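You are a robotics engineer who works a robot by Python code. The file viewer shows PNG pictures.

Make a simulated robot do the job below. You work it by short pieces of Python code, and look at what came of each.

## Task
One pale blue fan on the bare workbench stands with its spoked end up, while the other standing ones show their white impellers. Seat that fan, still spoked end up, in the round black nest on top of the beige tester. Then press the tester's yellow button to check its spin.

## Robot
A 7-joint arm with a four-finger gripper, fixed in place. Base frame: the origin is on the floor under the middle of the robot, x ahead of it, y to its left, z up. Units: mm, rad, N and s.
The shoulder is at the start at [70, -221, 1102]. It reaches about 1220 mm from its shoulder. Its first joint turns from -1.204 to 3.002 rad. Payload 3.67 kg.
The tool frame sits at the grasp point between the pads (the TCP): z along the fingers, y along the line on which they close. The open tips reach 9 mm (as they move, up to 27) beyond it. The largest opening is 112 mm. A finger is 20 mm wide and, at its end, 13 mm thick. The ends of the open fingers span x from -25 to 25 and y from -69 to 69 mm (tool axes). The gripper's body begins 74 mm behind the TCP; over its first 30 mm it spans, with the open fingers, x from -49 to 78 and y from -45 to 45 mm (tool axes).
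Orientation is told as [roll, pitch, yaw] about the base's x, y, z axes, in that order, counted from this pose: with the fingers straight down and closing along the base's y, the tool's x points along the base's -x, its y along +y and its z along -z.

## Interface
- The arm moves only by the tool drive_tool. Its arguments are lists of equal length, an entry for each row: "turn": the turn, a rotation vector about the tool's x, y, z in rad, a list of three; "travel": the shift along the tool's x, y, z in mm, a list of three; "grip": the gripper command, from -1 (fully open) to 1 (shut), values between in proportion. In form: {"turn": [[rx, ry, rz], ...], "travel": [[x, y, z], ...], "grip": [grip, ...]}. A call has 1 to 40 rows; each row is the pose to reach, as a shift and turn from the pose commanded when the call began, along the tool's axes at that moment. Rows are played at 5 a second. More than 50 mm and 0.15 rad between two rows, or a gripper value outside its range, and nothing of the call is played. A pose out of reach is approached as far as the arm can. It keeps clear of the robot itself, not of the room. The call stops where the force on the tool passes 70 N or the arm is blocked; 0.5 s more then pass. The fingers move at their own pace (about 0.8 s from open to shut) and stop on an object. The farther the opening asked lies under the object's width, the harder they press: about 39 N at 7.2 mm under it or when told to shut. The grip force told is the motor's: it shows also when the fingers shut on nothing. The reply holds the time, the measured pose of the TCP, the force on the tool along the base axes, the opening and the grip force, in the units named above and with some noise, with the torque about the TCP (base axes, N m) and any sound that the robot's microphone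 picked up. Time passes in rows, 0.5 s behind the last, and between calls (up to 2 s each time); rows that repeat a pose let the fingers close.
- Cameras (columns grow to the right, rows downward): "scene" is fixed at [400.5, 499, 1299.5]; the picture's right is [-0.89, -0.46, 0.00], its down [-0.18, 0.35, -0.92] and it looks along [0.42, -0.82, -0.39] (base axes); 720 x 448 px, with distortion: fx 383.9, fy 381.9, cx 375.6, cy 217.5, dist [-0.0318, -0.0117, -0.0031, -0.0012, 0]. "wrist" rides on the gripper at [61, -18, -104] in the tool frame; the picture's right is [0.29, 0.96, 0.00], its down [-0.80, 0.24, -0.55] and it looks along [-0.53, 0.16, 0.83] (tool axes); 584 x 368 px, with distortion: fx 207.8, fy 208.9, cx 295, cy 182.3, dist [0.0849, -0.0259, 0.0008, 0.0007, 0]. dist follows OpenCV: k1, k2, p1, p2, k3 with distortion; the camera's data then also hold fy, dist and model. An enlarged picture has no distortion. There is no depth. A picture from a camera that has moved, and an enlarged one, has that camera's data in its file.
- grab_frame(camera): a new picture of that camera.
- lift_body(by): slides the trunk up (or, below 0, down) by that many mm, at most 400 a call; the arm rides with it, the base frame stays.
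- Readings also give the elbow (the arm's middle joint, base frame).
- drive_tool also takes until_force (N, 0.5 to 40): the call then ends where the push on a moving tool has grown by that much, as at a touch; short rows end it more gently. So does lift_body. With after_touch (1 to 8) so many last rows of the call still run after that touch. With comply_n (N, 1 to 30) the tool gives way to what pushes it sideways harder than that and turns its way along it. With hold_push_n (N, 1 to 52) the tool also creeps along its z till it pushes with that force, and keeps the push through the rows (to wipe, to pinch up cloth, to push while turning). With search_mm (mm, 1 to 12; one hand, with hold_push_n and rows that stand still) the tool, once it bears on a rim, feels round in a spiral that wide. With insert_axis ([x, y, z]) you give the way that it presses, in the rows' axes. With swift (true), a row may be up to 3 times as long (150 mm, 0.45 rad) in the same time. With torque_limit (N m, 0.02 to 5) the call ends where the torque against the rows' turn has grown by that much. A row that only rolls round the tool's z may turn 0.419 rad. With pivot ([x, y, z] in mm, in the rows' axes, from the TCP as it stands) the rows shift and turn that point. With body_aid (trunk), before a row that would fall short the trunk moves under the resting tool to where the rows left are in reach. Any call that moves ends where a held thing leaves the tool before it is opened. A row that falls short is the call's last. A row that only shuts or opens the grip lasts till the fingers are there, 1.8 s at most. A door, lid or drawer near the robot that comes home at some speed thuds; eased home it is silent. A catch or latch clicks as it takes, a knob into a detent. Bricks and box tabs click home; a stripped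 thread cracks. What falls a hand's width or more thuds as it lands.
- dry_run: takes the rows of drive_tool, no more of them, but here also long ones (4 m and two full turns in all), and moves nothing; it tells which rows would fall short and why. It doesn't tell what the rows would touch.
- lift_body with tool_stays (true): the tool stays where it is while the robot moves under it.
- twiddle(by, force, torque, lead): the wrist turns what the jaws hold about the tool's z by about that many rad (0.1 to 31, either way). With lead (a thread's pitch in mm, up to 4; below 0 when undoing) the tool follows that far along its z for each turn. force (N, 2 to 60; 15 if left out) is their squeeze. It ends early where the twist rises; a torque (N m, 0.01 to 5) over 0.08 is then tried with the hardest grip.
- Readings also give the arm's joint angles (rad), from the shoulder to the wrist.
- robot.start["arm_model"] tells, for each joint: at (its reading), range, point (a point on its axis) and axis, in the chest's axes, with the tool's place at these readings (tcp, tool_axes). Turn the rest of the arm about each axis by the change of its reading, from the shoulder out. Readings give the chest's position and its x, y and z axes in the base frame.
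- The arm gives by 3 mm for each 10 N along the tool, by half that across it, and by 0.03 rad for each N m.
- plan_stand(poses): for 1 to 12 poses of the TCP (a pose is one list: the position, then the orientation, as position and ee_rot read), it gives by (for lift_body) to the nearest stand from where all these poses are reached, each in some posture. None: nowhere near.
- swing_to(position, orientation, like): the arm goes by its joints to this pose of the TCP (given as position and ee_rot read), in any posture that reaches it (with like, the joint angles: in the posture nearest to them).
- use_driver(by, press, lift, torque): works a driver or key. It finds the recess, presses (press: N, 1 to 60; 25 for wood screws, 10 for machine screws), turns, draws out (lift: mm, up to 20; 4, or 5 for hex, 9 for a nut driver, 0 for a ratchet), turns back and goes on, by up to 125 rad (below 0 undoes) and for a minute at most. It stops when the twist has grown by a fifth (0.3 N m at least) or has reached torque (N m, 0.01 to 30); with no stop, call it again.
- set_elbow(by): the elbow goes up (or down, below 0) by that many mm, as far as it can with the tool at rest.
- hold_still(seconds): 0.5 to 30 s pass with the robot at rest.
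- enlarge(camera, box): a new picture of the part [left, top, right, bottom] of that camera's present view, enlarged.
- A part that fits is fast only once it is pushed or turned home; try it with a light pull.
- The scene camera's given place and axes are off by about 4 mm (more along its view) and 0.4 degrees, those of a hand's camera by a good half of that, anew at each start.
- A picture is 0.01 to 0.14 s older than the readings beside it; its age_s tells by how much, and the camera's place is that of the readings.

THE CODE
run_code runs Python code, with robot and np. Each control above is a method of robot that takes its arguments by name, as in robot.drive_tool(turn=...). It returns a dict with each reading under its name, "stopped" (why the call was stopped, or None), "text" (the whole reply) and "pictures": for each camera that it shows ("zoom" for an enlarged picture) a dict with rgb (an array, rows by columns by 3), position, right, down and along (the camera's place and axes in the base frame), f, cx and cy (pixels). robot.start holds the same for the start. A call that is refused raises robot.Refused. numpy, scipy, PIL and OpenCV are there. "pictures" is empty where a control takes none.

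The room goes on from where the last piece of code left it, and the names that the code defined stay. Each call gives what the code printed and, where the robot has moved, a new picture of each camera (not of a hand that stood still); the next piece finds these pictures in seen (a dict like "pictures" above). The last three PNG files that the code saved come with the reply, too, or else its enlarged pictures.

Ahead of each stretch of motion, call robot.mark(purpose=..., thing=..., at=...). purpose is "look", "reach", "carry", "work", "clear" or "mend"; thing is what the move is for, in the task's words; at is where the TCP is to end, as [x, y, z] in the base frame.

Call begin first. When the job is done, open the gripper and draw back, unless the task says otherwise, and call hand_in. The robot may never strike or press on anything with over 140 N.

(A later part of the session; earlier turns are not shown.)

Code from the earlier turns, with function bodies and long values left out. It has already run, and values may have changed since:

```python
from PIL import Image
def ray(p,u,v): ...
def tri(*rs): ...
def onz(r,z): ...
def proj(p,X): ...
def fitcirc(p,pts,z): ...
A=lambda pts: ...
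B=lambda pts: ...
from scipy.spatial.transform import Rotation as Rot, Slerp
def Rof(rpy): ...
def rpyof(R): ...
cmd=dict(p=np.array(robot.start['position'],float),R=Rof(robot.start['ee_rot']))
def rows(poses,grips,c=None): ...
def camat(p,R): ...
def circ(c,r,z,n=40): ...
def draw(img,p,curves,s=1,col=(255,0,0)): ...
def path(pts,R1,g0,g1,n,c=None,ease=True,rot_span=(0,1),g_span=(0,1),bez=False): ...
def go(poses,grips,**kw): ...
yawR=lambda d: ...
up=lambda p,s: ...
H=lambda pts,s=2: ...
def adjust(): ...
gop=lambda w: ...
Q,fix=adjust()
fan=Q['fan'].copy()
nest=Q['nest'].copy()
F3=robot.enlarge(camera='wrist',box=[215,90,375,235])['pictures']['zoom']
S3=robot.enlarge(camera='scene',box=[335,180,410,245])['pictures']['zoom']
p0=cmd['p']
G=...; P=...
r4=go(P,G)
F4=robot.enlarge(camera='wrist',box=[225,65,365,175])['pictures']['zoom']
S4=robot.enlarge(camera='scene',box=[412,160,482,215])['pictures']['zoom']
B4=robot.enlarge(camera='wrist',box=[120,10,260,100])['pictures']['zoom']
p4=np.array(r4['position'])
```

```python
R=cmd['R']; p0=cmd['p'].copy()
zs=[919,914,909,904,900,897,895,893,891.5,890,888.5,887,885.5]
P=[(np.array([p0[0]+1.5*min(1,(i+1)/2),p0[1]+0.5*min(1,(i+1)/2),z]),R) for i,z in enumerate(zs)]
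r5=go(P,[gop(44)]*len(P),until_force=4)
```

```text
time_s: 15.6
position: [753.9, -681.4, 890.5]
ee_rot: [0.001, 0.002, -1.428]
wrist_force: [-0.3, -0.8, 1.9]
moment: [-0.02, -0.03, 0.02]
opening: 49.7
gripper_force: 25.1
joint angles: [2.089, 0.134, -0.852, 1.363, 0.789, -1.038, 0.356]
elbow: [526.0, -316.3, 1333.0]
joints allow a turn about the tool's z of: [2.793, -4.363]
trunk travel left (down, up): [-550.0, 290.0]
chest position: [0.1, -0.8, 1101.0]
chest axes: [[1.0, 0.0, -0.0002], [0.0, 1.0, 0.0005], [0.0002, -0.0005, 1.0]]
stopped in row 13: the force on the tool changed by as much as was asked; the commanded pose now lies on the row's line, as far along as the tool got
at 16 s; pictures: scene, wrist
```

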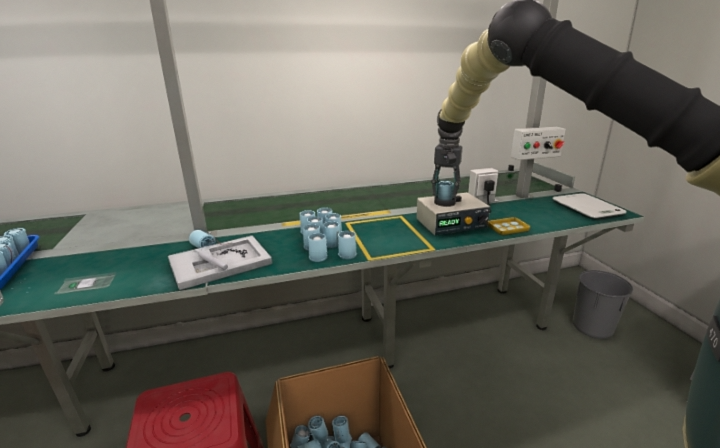

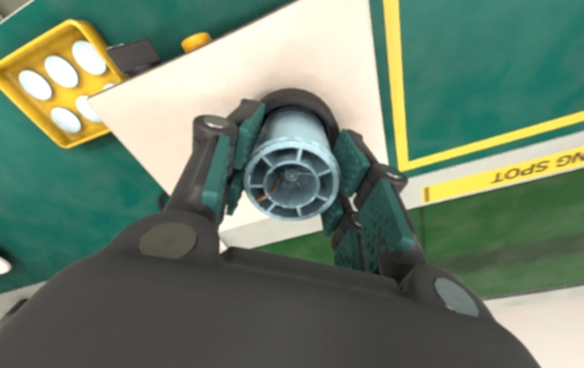

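```python
F5=robot.enlarge(camera='wrist',box=[225,65,365,175])['pictures']['zoom']
S5=robot.enlarge(camera='scene',box=[412,165,482,220])['pictures']['zoom']
B5=robot.enlarge(camera='wrist',box=[90,15,230,105])['pictures']['zoom']
Image.fromarray(up(F5,2)).save('a.png');Image.fromarray(up(S5,2)).save('b.png');Image.fromarray(up(B5,2)).save('c.png')
u=(Q['tFR']-Q['tFL']);u[2]=0;u/=np.linalg.norm(u); nin=np.array([-u[1],u[0],0]); print(u*100,nin*100,np.degrees(np.arctan2(nin[1],nin[0])))
loc=lambda X: np.array([(X-Q['tFL'])@u,(X-Q['tFL'])@nin,X[2]])
print('btn',loc(Q['btn']),'knob',loc(Q['knobw']),'nest',loc(np.r_[nest,855]))
for nm,q,z in [('btnL',(675,275),796),('btnR',(852,194),796),('knob near',(436,240),787),('knob far',(168,325),803),('edge',(1167,130),833),('edge',(50,655),833)]:
    print(nm,loc(onz(ray(B4,*H([q])[0]),z)))
```

```text
[-70.7 -70.7   0. ] [ 70.7 -70.7   0. ] -45.00459087064129
btn [115.8  -8.2 796. ] knob [171.2 -23.8 802.1] nest [ 66.7  73.5 855. ]
btnL [125.6 -11.  796. ]
btnR [103.8 -10.8 796. ]
knob near [152. -24. 787.]
knob far [176.6 -25.  803. ]
edge [ 66.   -1.4 833. ]
edge [190.6  -0.9 833. ]
at 16 s; pictures: a.png, b.png, c.png
```

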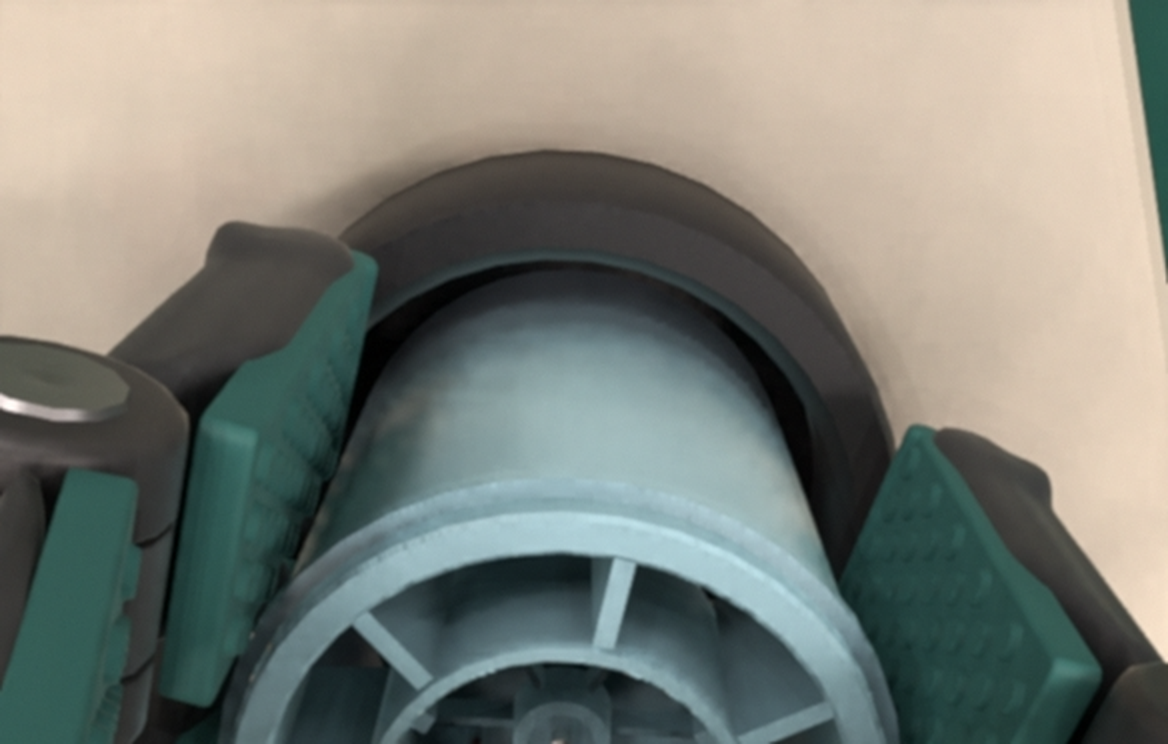

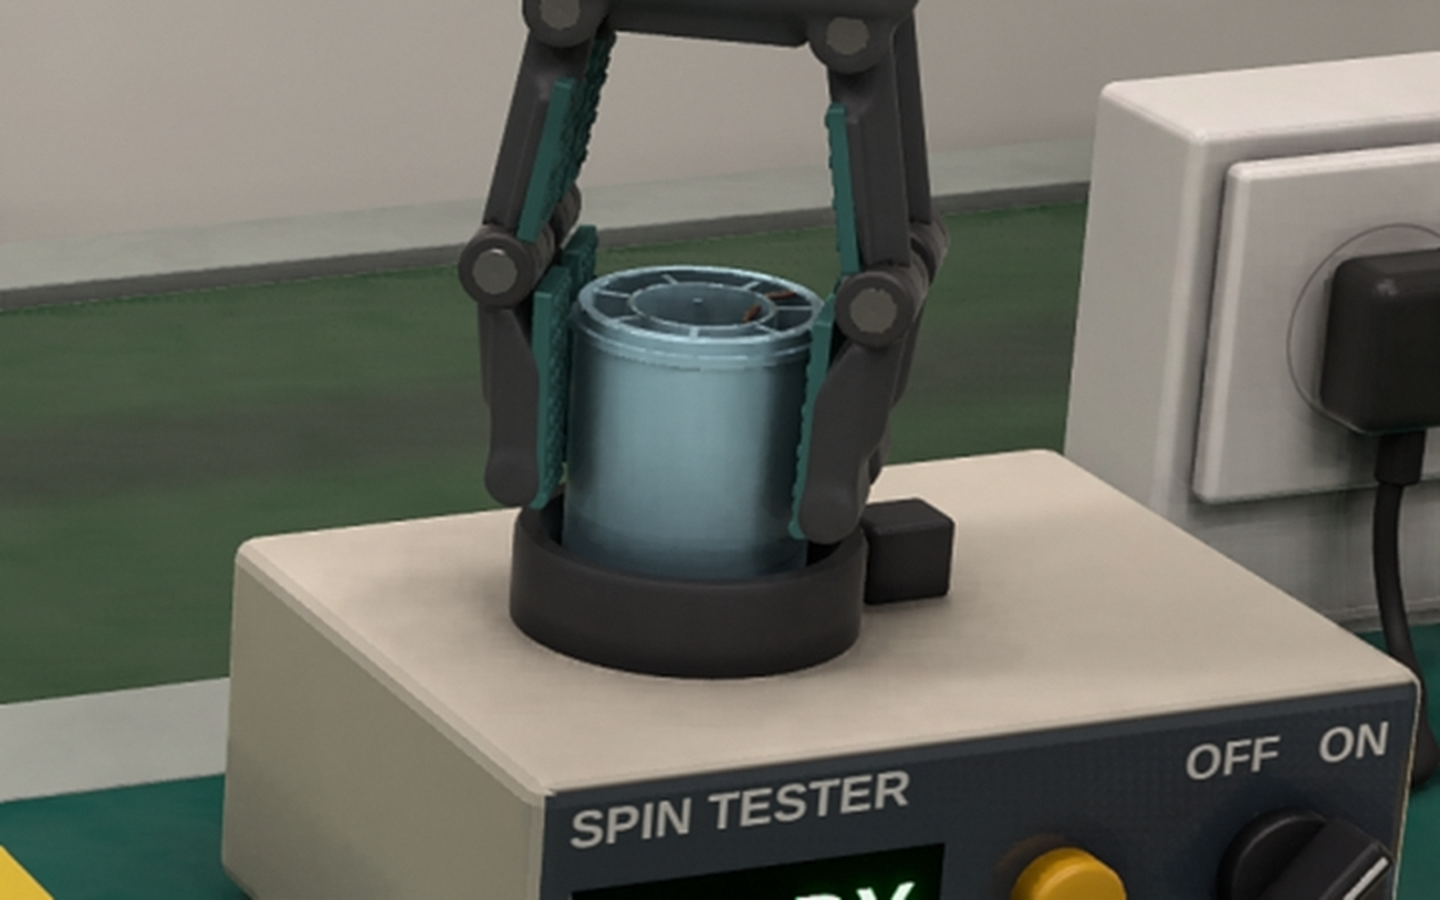

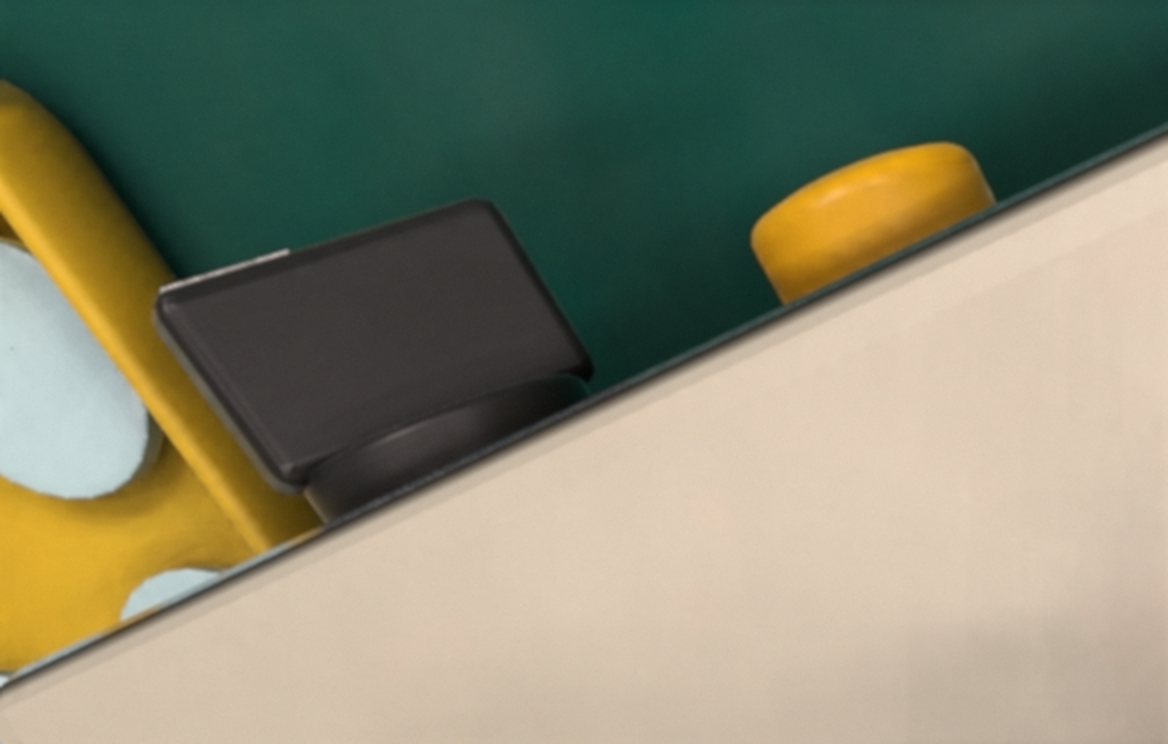

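```python
O=Q['tFL'].copy(); O[2]=0
glob=lambda a,b,z: O+a*u+b*nin+np.array([0,0,z])
th=np.radians(30)
tz=np.sin(th)*nin+np.array([0,0,-np.cos(th)]); tx=-(np.cos(th)*nin+np.array([0,0,np.sin(th)]))
RB=np.stack([tx,np.cross(tz,tx),tz],1); print(np.round(rpyof(RB),3).tolist(),np.linalg.det(RB))
pre=glob(114.5,-60,806.5)
up_pose=cmd['p']+[0,0,52]
c2=dict(p=up_pose,R=cmd['R'])
PB,GB=path([up_pose+[-8,8,28],glob(100,-70,965),glob(114.5,-92,835),pre],RB,gop(72),1,15,c=c2,bez=True,rot_span=(.05,.85),g_span=(.15,.7))
tp=np.array([[x,y,z] for x in(-25,25) for y in(-1,1) for z in(27,0,-20)],float)
for (p,R),g in zip(PB,GB):
    w=(1-g)*56/2+13; T=tp.copy(); T[:,1]*=w
    L=np.array([loc(p+R@t) for t in T])
    dbox=np.linalg.norm(np.maximum(0,np.maximum([0,0,750]-L,L-[196,150,836])),axis=1).min()
    dfan=np.hypot(np.maximum(0,np.hypot(L[:,0]-66.7,L[:,1]-73.5)-26),np.maximum(0,L[:,2]-903)).min()
    dk=np.linalg.norm(np.maximum(0,np.maximum([148,-26,778]-L,L-[182,0,814])),axis=1).min()
    print(loc(p),round(g,2),'box %.0f fan %.0f knob %.0f bench %.0f'%(dbox,dfan,dk,L[:,2].min()-750))
print(robot.dry_run(**rows([(up_pose,cmd['R'])]+PB+[(pre+25*nin,RB)],[0]+GB+[1]))['text'])
```

```text
[0.0, -0.524, -0.785] 1.0
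[ 66.7  70.2 948.5] -0.29 box 85 fan 32 knob 123 bench 171
[ 68.9  59.4 952.9] -0.29 box 89 fan 29 knob 124 bench 175
[ 72.3  44.8 954.5] -0.29 box 89 fan 27 knob 121 bench 175
[ 76.7  27.6 952.8] -0.15 box 87 fan 27 knob 117 bench 172
[ 81.6   9.1 947.7] 0.03 box 83 fan 23 knob 110 bench 166
[ 86.9  -9.6 939. ] 0.23 box 74 fan 23 knob 100 bench 156
[ 92.3 -27.4 926.8] 0.43 box 69 fan 37 knob 90 bench 143
[ 97.5 -43.  911.5] 0.64 box 59 fan 55 knob 80 bench 127
[102.3 -55.7 893.9] 0.84 box 47 fan 70 knob 68 bench 109
[106.3 -64.8 875. ] 1.0 box 39 fan 81 knob 54 bench 90
[109.6 -70.1 856.2] 1.0 box 36 fan 87 knob 40 bench 70
[112.  -71.5 838.6] 1.0 box 36 fan 88 knob 29 bench 53
[113.6 -69.5 823.7] 1.0 box 34 fan 87 knob 23 bench 38
[114.3 -65.1 812.7] 1.0 box 30 fan 83 knob 21 bench 27
[114.5 -60.  806.5] 1.0 box 25 fan 78 knob 21 bench 21
every row is in reach
at 16 s; pictures: scene, wrist
```

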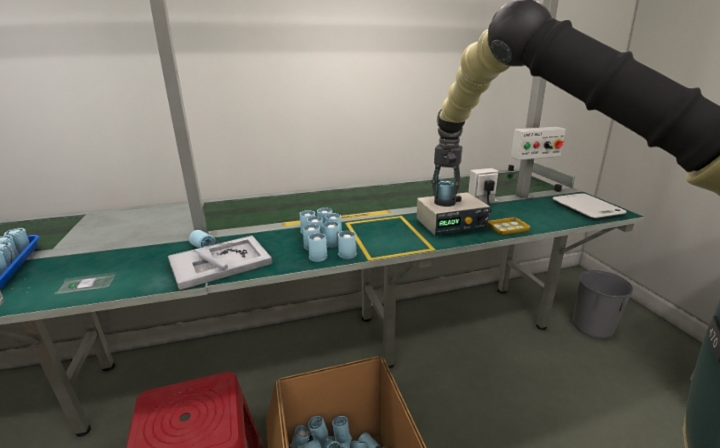

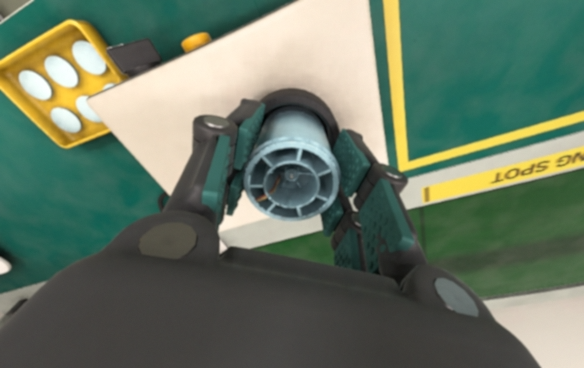

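```python
robot.mark(purpose='clear',thing='pale blue fan with its spoked end up',at=up_pose.round().tolist())
P,G=path([up_pose],cmd['R'],gop(72),gop(72),4)
r6=go([(cmd['p'].copy(),cmd['R'])]+P,[gop(72)]+G)
if not r6['stopped'] and r6['opening']>66:
    robot.mark(purpose='reach',thing="tester's yellow button",at=pre.round().tolist())
    r7=go(PB,GB)
```

```text
time_s: 17.3
position: [755.0, -679.9, 942.3]
ee_rot: [0.001, 0.002, -1.428]
wrist_force: [-0.4, 0.2, 0.4]
moment: [0.01, 0.01, 0.02]
opening: 71.9
gripper_force: 0.1
joint angles: [2.145, 0.119, -0.876, 1.356, 0.749, -1.094, 0.379]
elbow: [515.6, -309.6, 1360.0]
joints allow a turn about the tool's z of: [2.793, -4.363]
trunk travel left (down, up): [-550.0, 290.0]
chest position: [0.3, -1.0, 1101.0]
chest axes: [[1.0, 0.0, -0.0004], [0.0, 1.0, 0.0006], [0.0004, -0.0006, 1.0]]
time_s: 20.7
position: [623.9, -618.8, 805.9]
ee_rot: [0.001, -0.525, -0.791]
wrist_force: [0.0, 0.7, -0.8]
moment: [-0.02, -0.01, 0.02]
opening: 0.0
gripper_force: 31.7
joint angles: [2.484, 0.468, -0.405, 2.054, 0.667, 0.276, -0.529]
elbow: [376.5, -469.6, 1445.7]
joints allow a turn about the tool's z of: [4.538, -6.109]
trunk travel left (down, up): [-550.0, 290.0]
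chest position: [0.4, -1.8, 1102.9]
chest axes: [[1.0, -0.0001, -0.0003], [0.0001, 1.0, 0.0009], [0.0003, -0.0009, 1.0]]
at 21 s; pictures: scene, wrist
```

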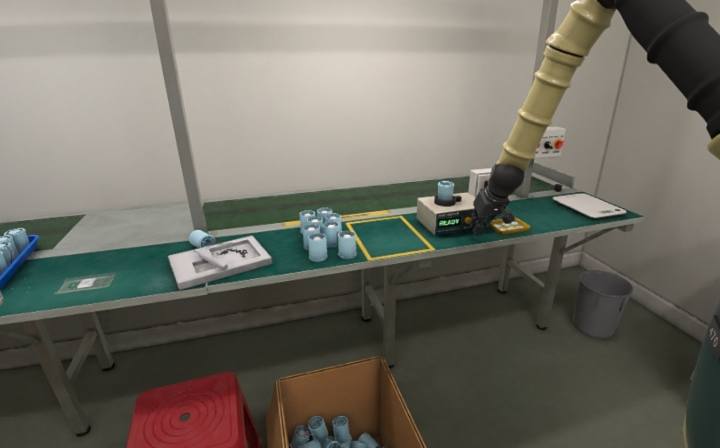

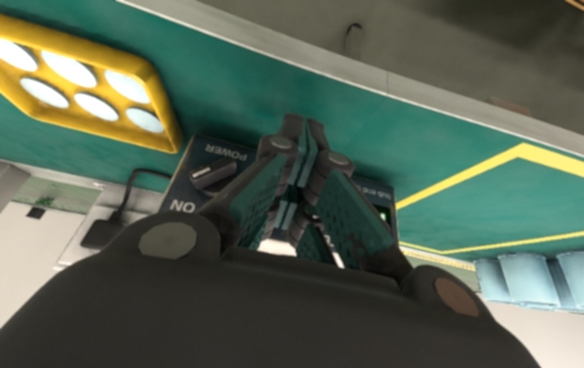

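```python
S7=robot.enlarge(camera='scene',box=[425,175,515,240])['pictures']['zoom']
F7=robot.enlarge(camera='wrist',box=[170,100,410,260])['pictures']['zoom']
p7=np.array(r7['position']);R7=Rof(r7['ee_rot'])
t=np.linspace(0,2*np.pi,30)
bc=np.array([glob(114.7+11*np.cos(a),-11,796+11*np.sin(a)) for a in t])
tipl=np.array([p7+R7@np.array(q) for q in [(-25,-13,27),(-25,13,27),(25,13,27),(25,-13,27),(-25,-13,27)]])
br=lambda p:((up(p,2)/255.)**0.65*255).astype(np.uint8)
Image.fromarray(br(S7)).save('a.png')
Image.fromarray(draw(draw(br(F7),F7,[bc],2),F7,[tipl],2,(0,255,255))).save('b.png')
# scene picture with its fitted error taken out
def scam(p):
    c=dict(p); E=Rot.from_rotvec(Q['sb'][3:]/1000); c['position']=p['position']+Q['sb'][:3]
    for k in('right','down','along'): c[k]=E.apply(p[k])
    return c
Image.fromarray(draw(draw(br(S7),scam(S7),[bc],2),scam(S7),[tipl,tipl+14*nin],2,(0,255,255))).save('c.png')
print(loc(p7),loc(p7+R7@np.array([-25,0,27])))
```

```text
[113.7 -60.8 805.9] [113.8 -25.6 795.1]
at 21 s; pictures: a.png, b.png, c.png
```

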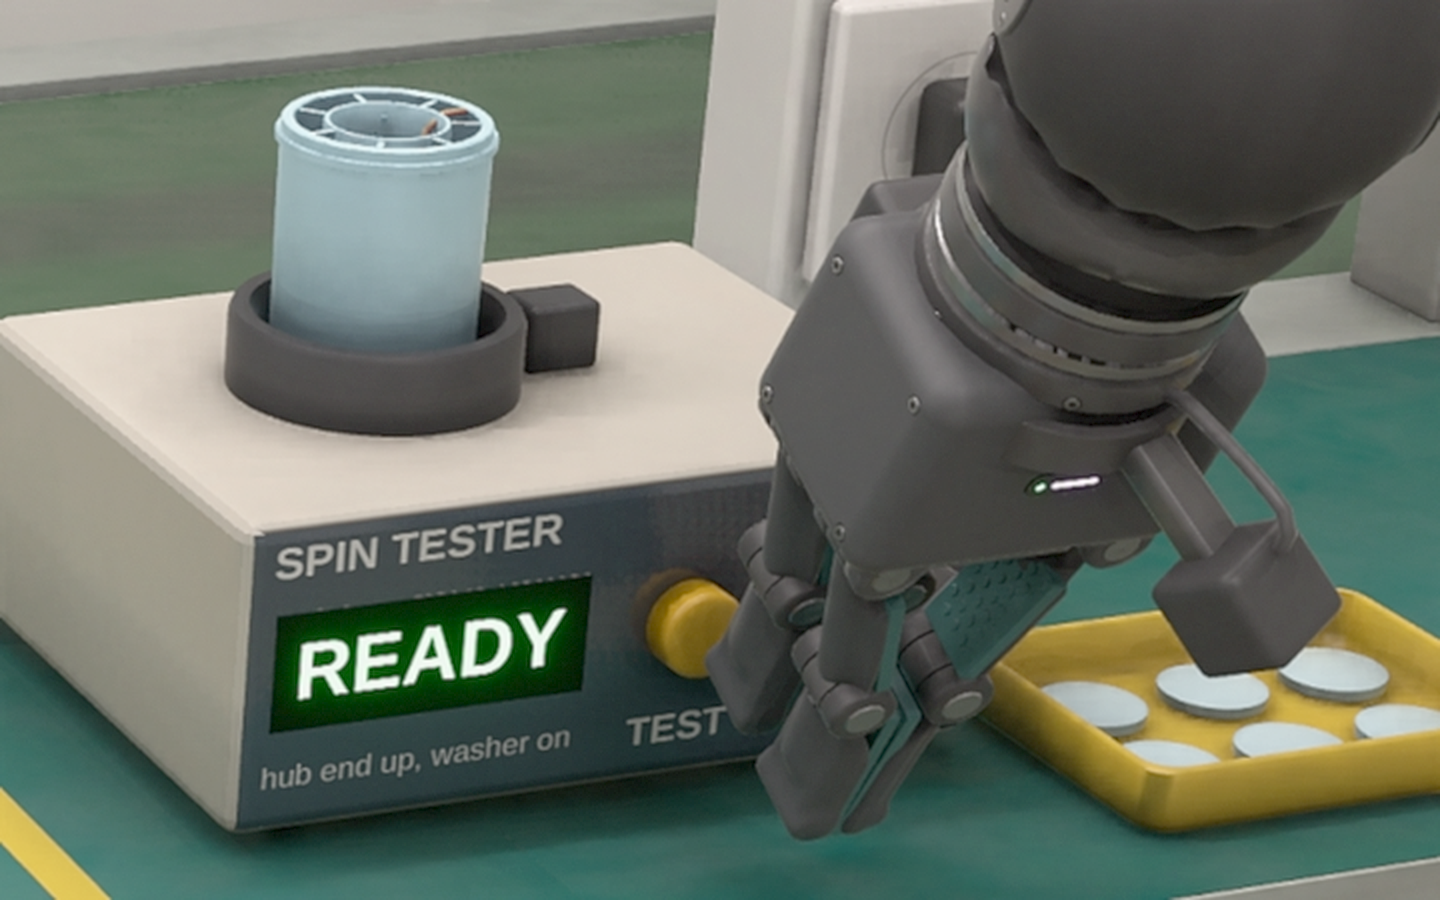

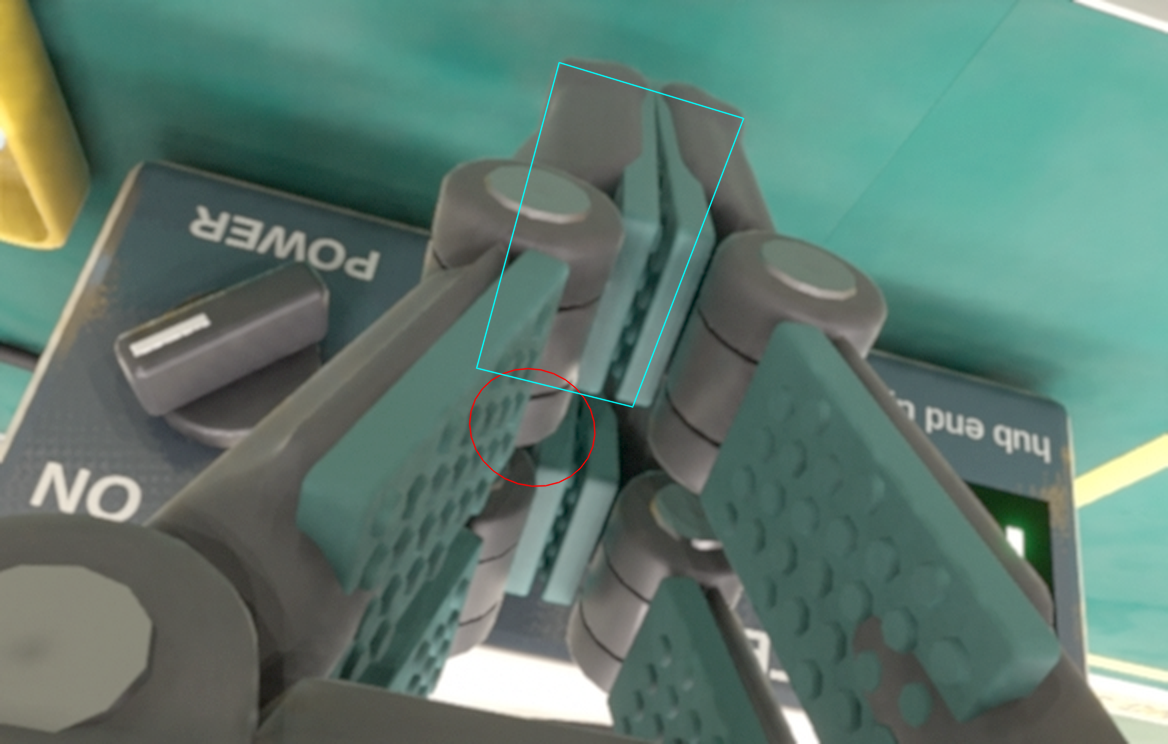

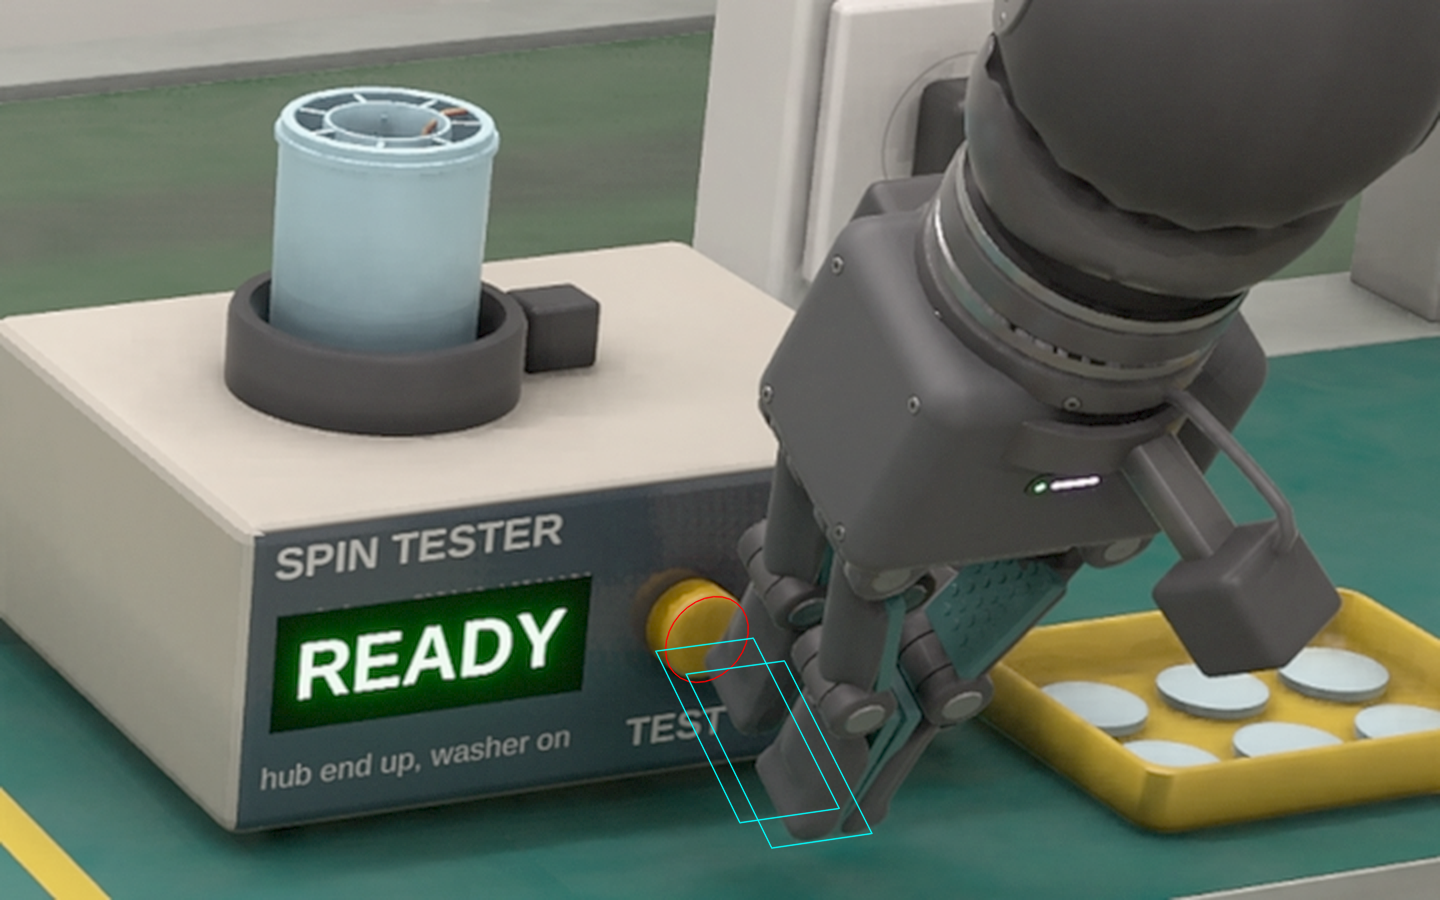

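```python
p0=cmd['p'].copy()
ds=[4,9,13,15,16.5,18,19.2,20.4,21.6,22.8,24,25.2,26.4,27.6,28.8,30]
ds+=[25,15,6]
P=[(p0+d*nin+min(1,d/13)*(0.7*u+np.array([0,0,-1.])),RB) for d in ds]
robot.mark(purpose='work',thing="tester's yellow button",at=(p0+22*nin).round().tolist())
r8=go(P,[1]*len(P),until_force=8,after_touch=3)
print(loc(np.array(r8['position'])))
S8=robot.enlarge(camera='scene',box=[412,175,502,240])['pictures']['zoom']
```

```text
time_s: 24.9
position: [622.2, -616.9, 804.8]
ee_rot: [0.001, -0.525, -0.791]
wrist_force: [0.0, 0.0, -0.8]
moment: [0.0, -0.03, 0.01]
opening: 0.0
gripper_force: 32.1
joint angles: [2.484, 0.469, -0.405, 2.058, 0.656, 0.281, -0.52]
elbow: [379.8, -471.1, 1445.8]
joints allow a turn about the tool's z of: [4.538, -6.109]
a touch in row 13; it went on from row 17
trunk travel left (down, up): [-550.0, 290.0]
chest position: [0.5, -1.5, 1102.9]
chest axes: [[1.0, 0.0, -0.0003], [0.0, 1.0, 0.0007], [0.0003, -0.0007, 1.0]]
heard: click
[113.5 -63.3 804.8]
at 26 s; pictures: scene, wrist, 046_zoom.png
```

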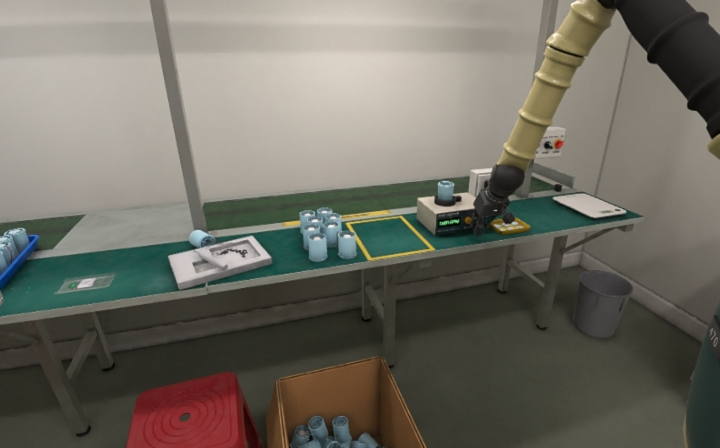

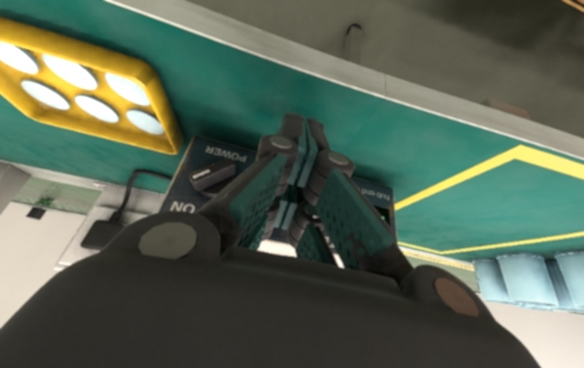

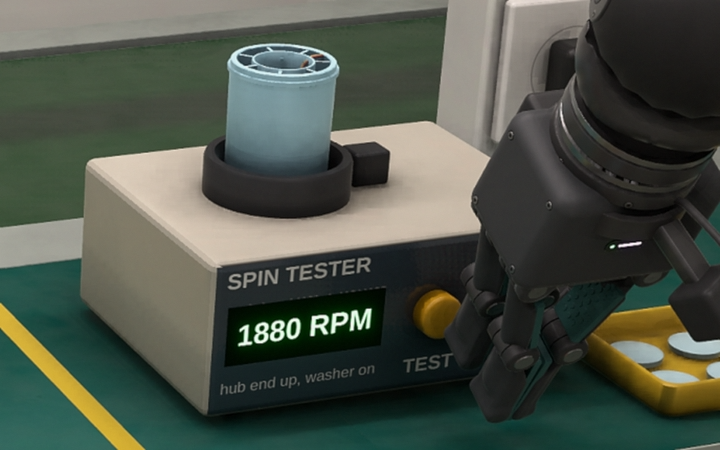

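```python
cmd['p']=np.array(r8['position'],float); cmd['R']=RB
end=glob(114,-135,950)
robot.mark(purpose='clear',thing="tester's yellow button",at=end.round().tolist())
r9=go(*path([glob(114,-105,840),end],yawR(-45),1,-1,8,bez=True,rot_span=(.1,1),g_span=(.25,.95)))
S9=robot.enlarge(camera='scene',box=[412,170,532,245])['pictures']['zoom']
S10=robot.enlarge(camera='scene',box=[280,185,400,275])['pictures']['zoom']
```

```text
time_s: 28.5
position: [570.2, -564.7, 950.3]
ee_rot: [0.001, -0.002, -0.79]
wrist_force: [-0.2, -1.3, 0.4]
moment: [-0.03, -0.01, 0.01]
opening: 111.8
gripper_force: 0.1
joint angles: [2.496, 0.019, -0.754, 1.977, 0.625, -0.752, -0.346]
elbow: [401.3, -258.7, 1501.4]
joints allow a turn about the tool's z of: [3.84, -4.014]
trunk travel left (down, up): [-550.0, 290.0]
chest position: [0.3, -1.4, 1103.4]
chest axes: [[1.0, 0.0001, -0.0002], [-0.0001, 1.0, 0.0006], [0.0002, -0.0006, 1.0]]
at 30 s; pictures: scene, wrist, 049_zoom.png, 050_zoom.png
```

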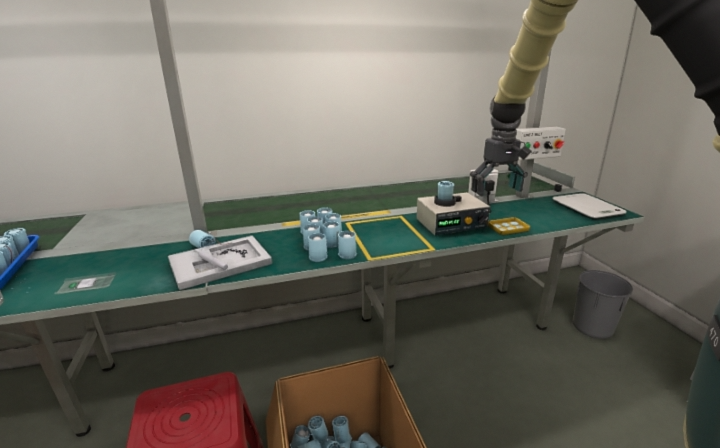

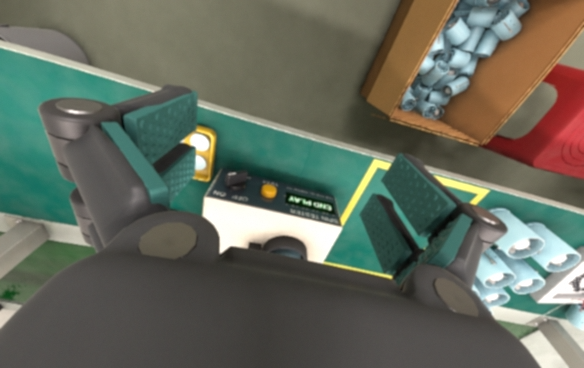

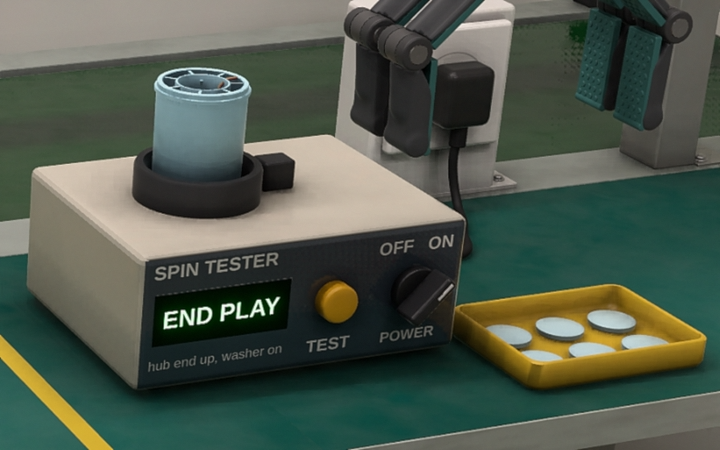

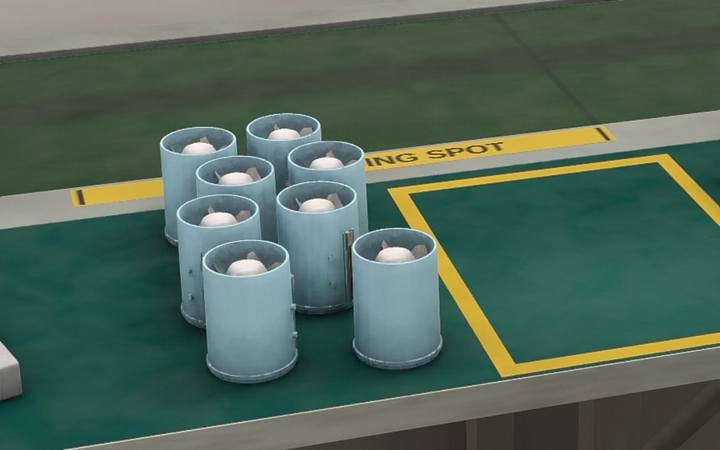

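Request:
hand_in()

```text
Handed in.
```

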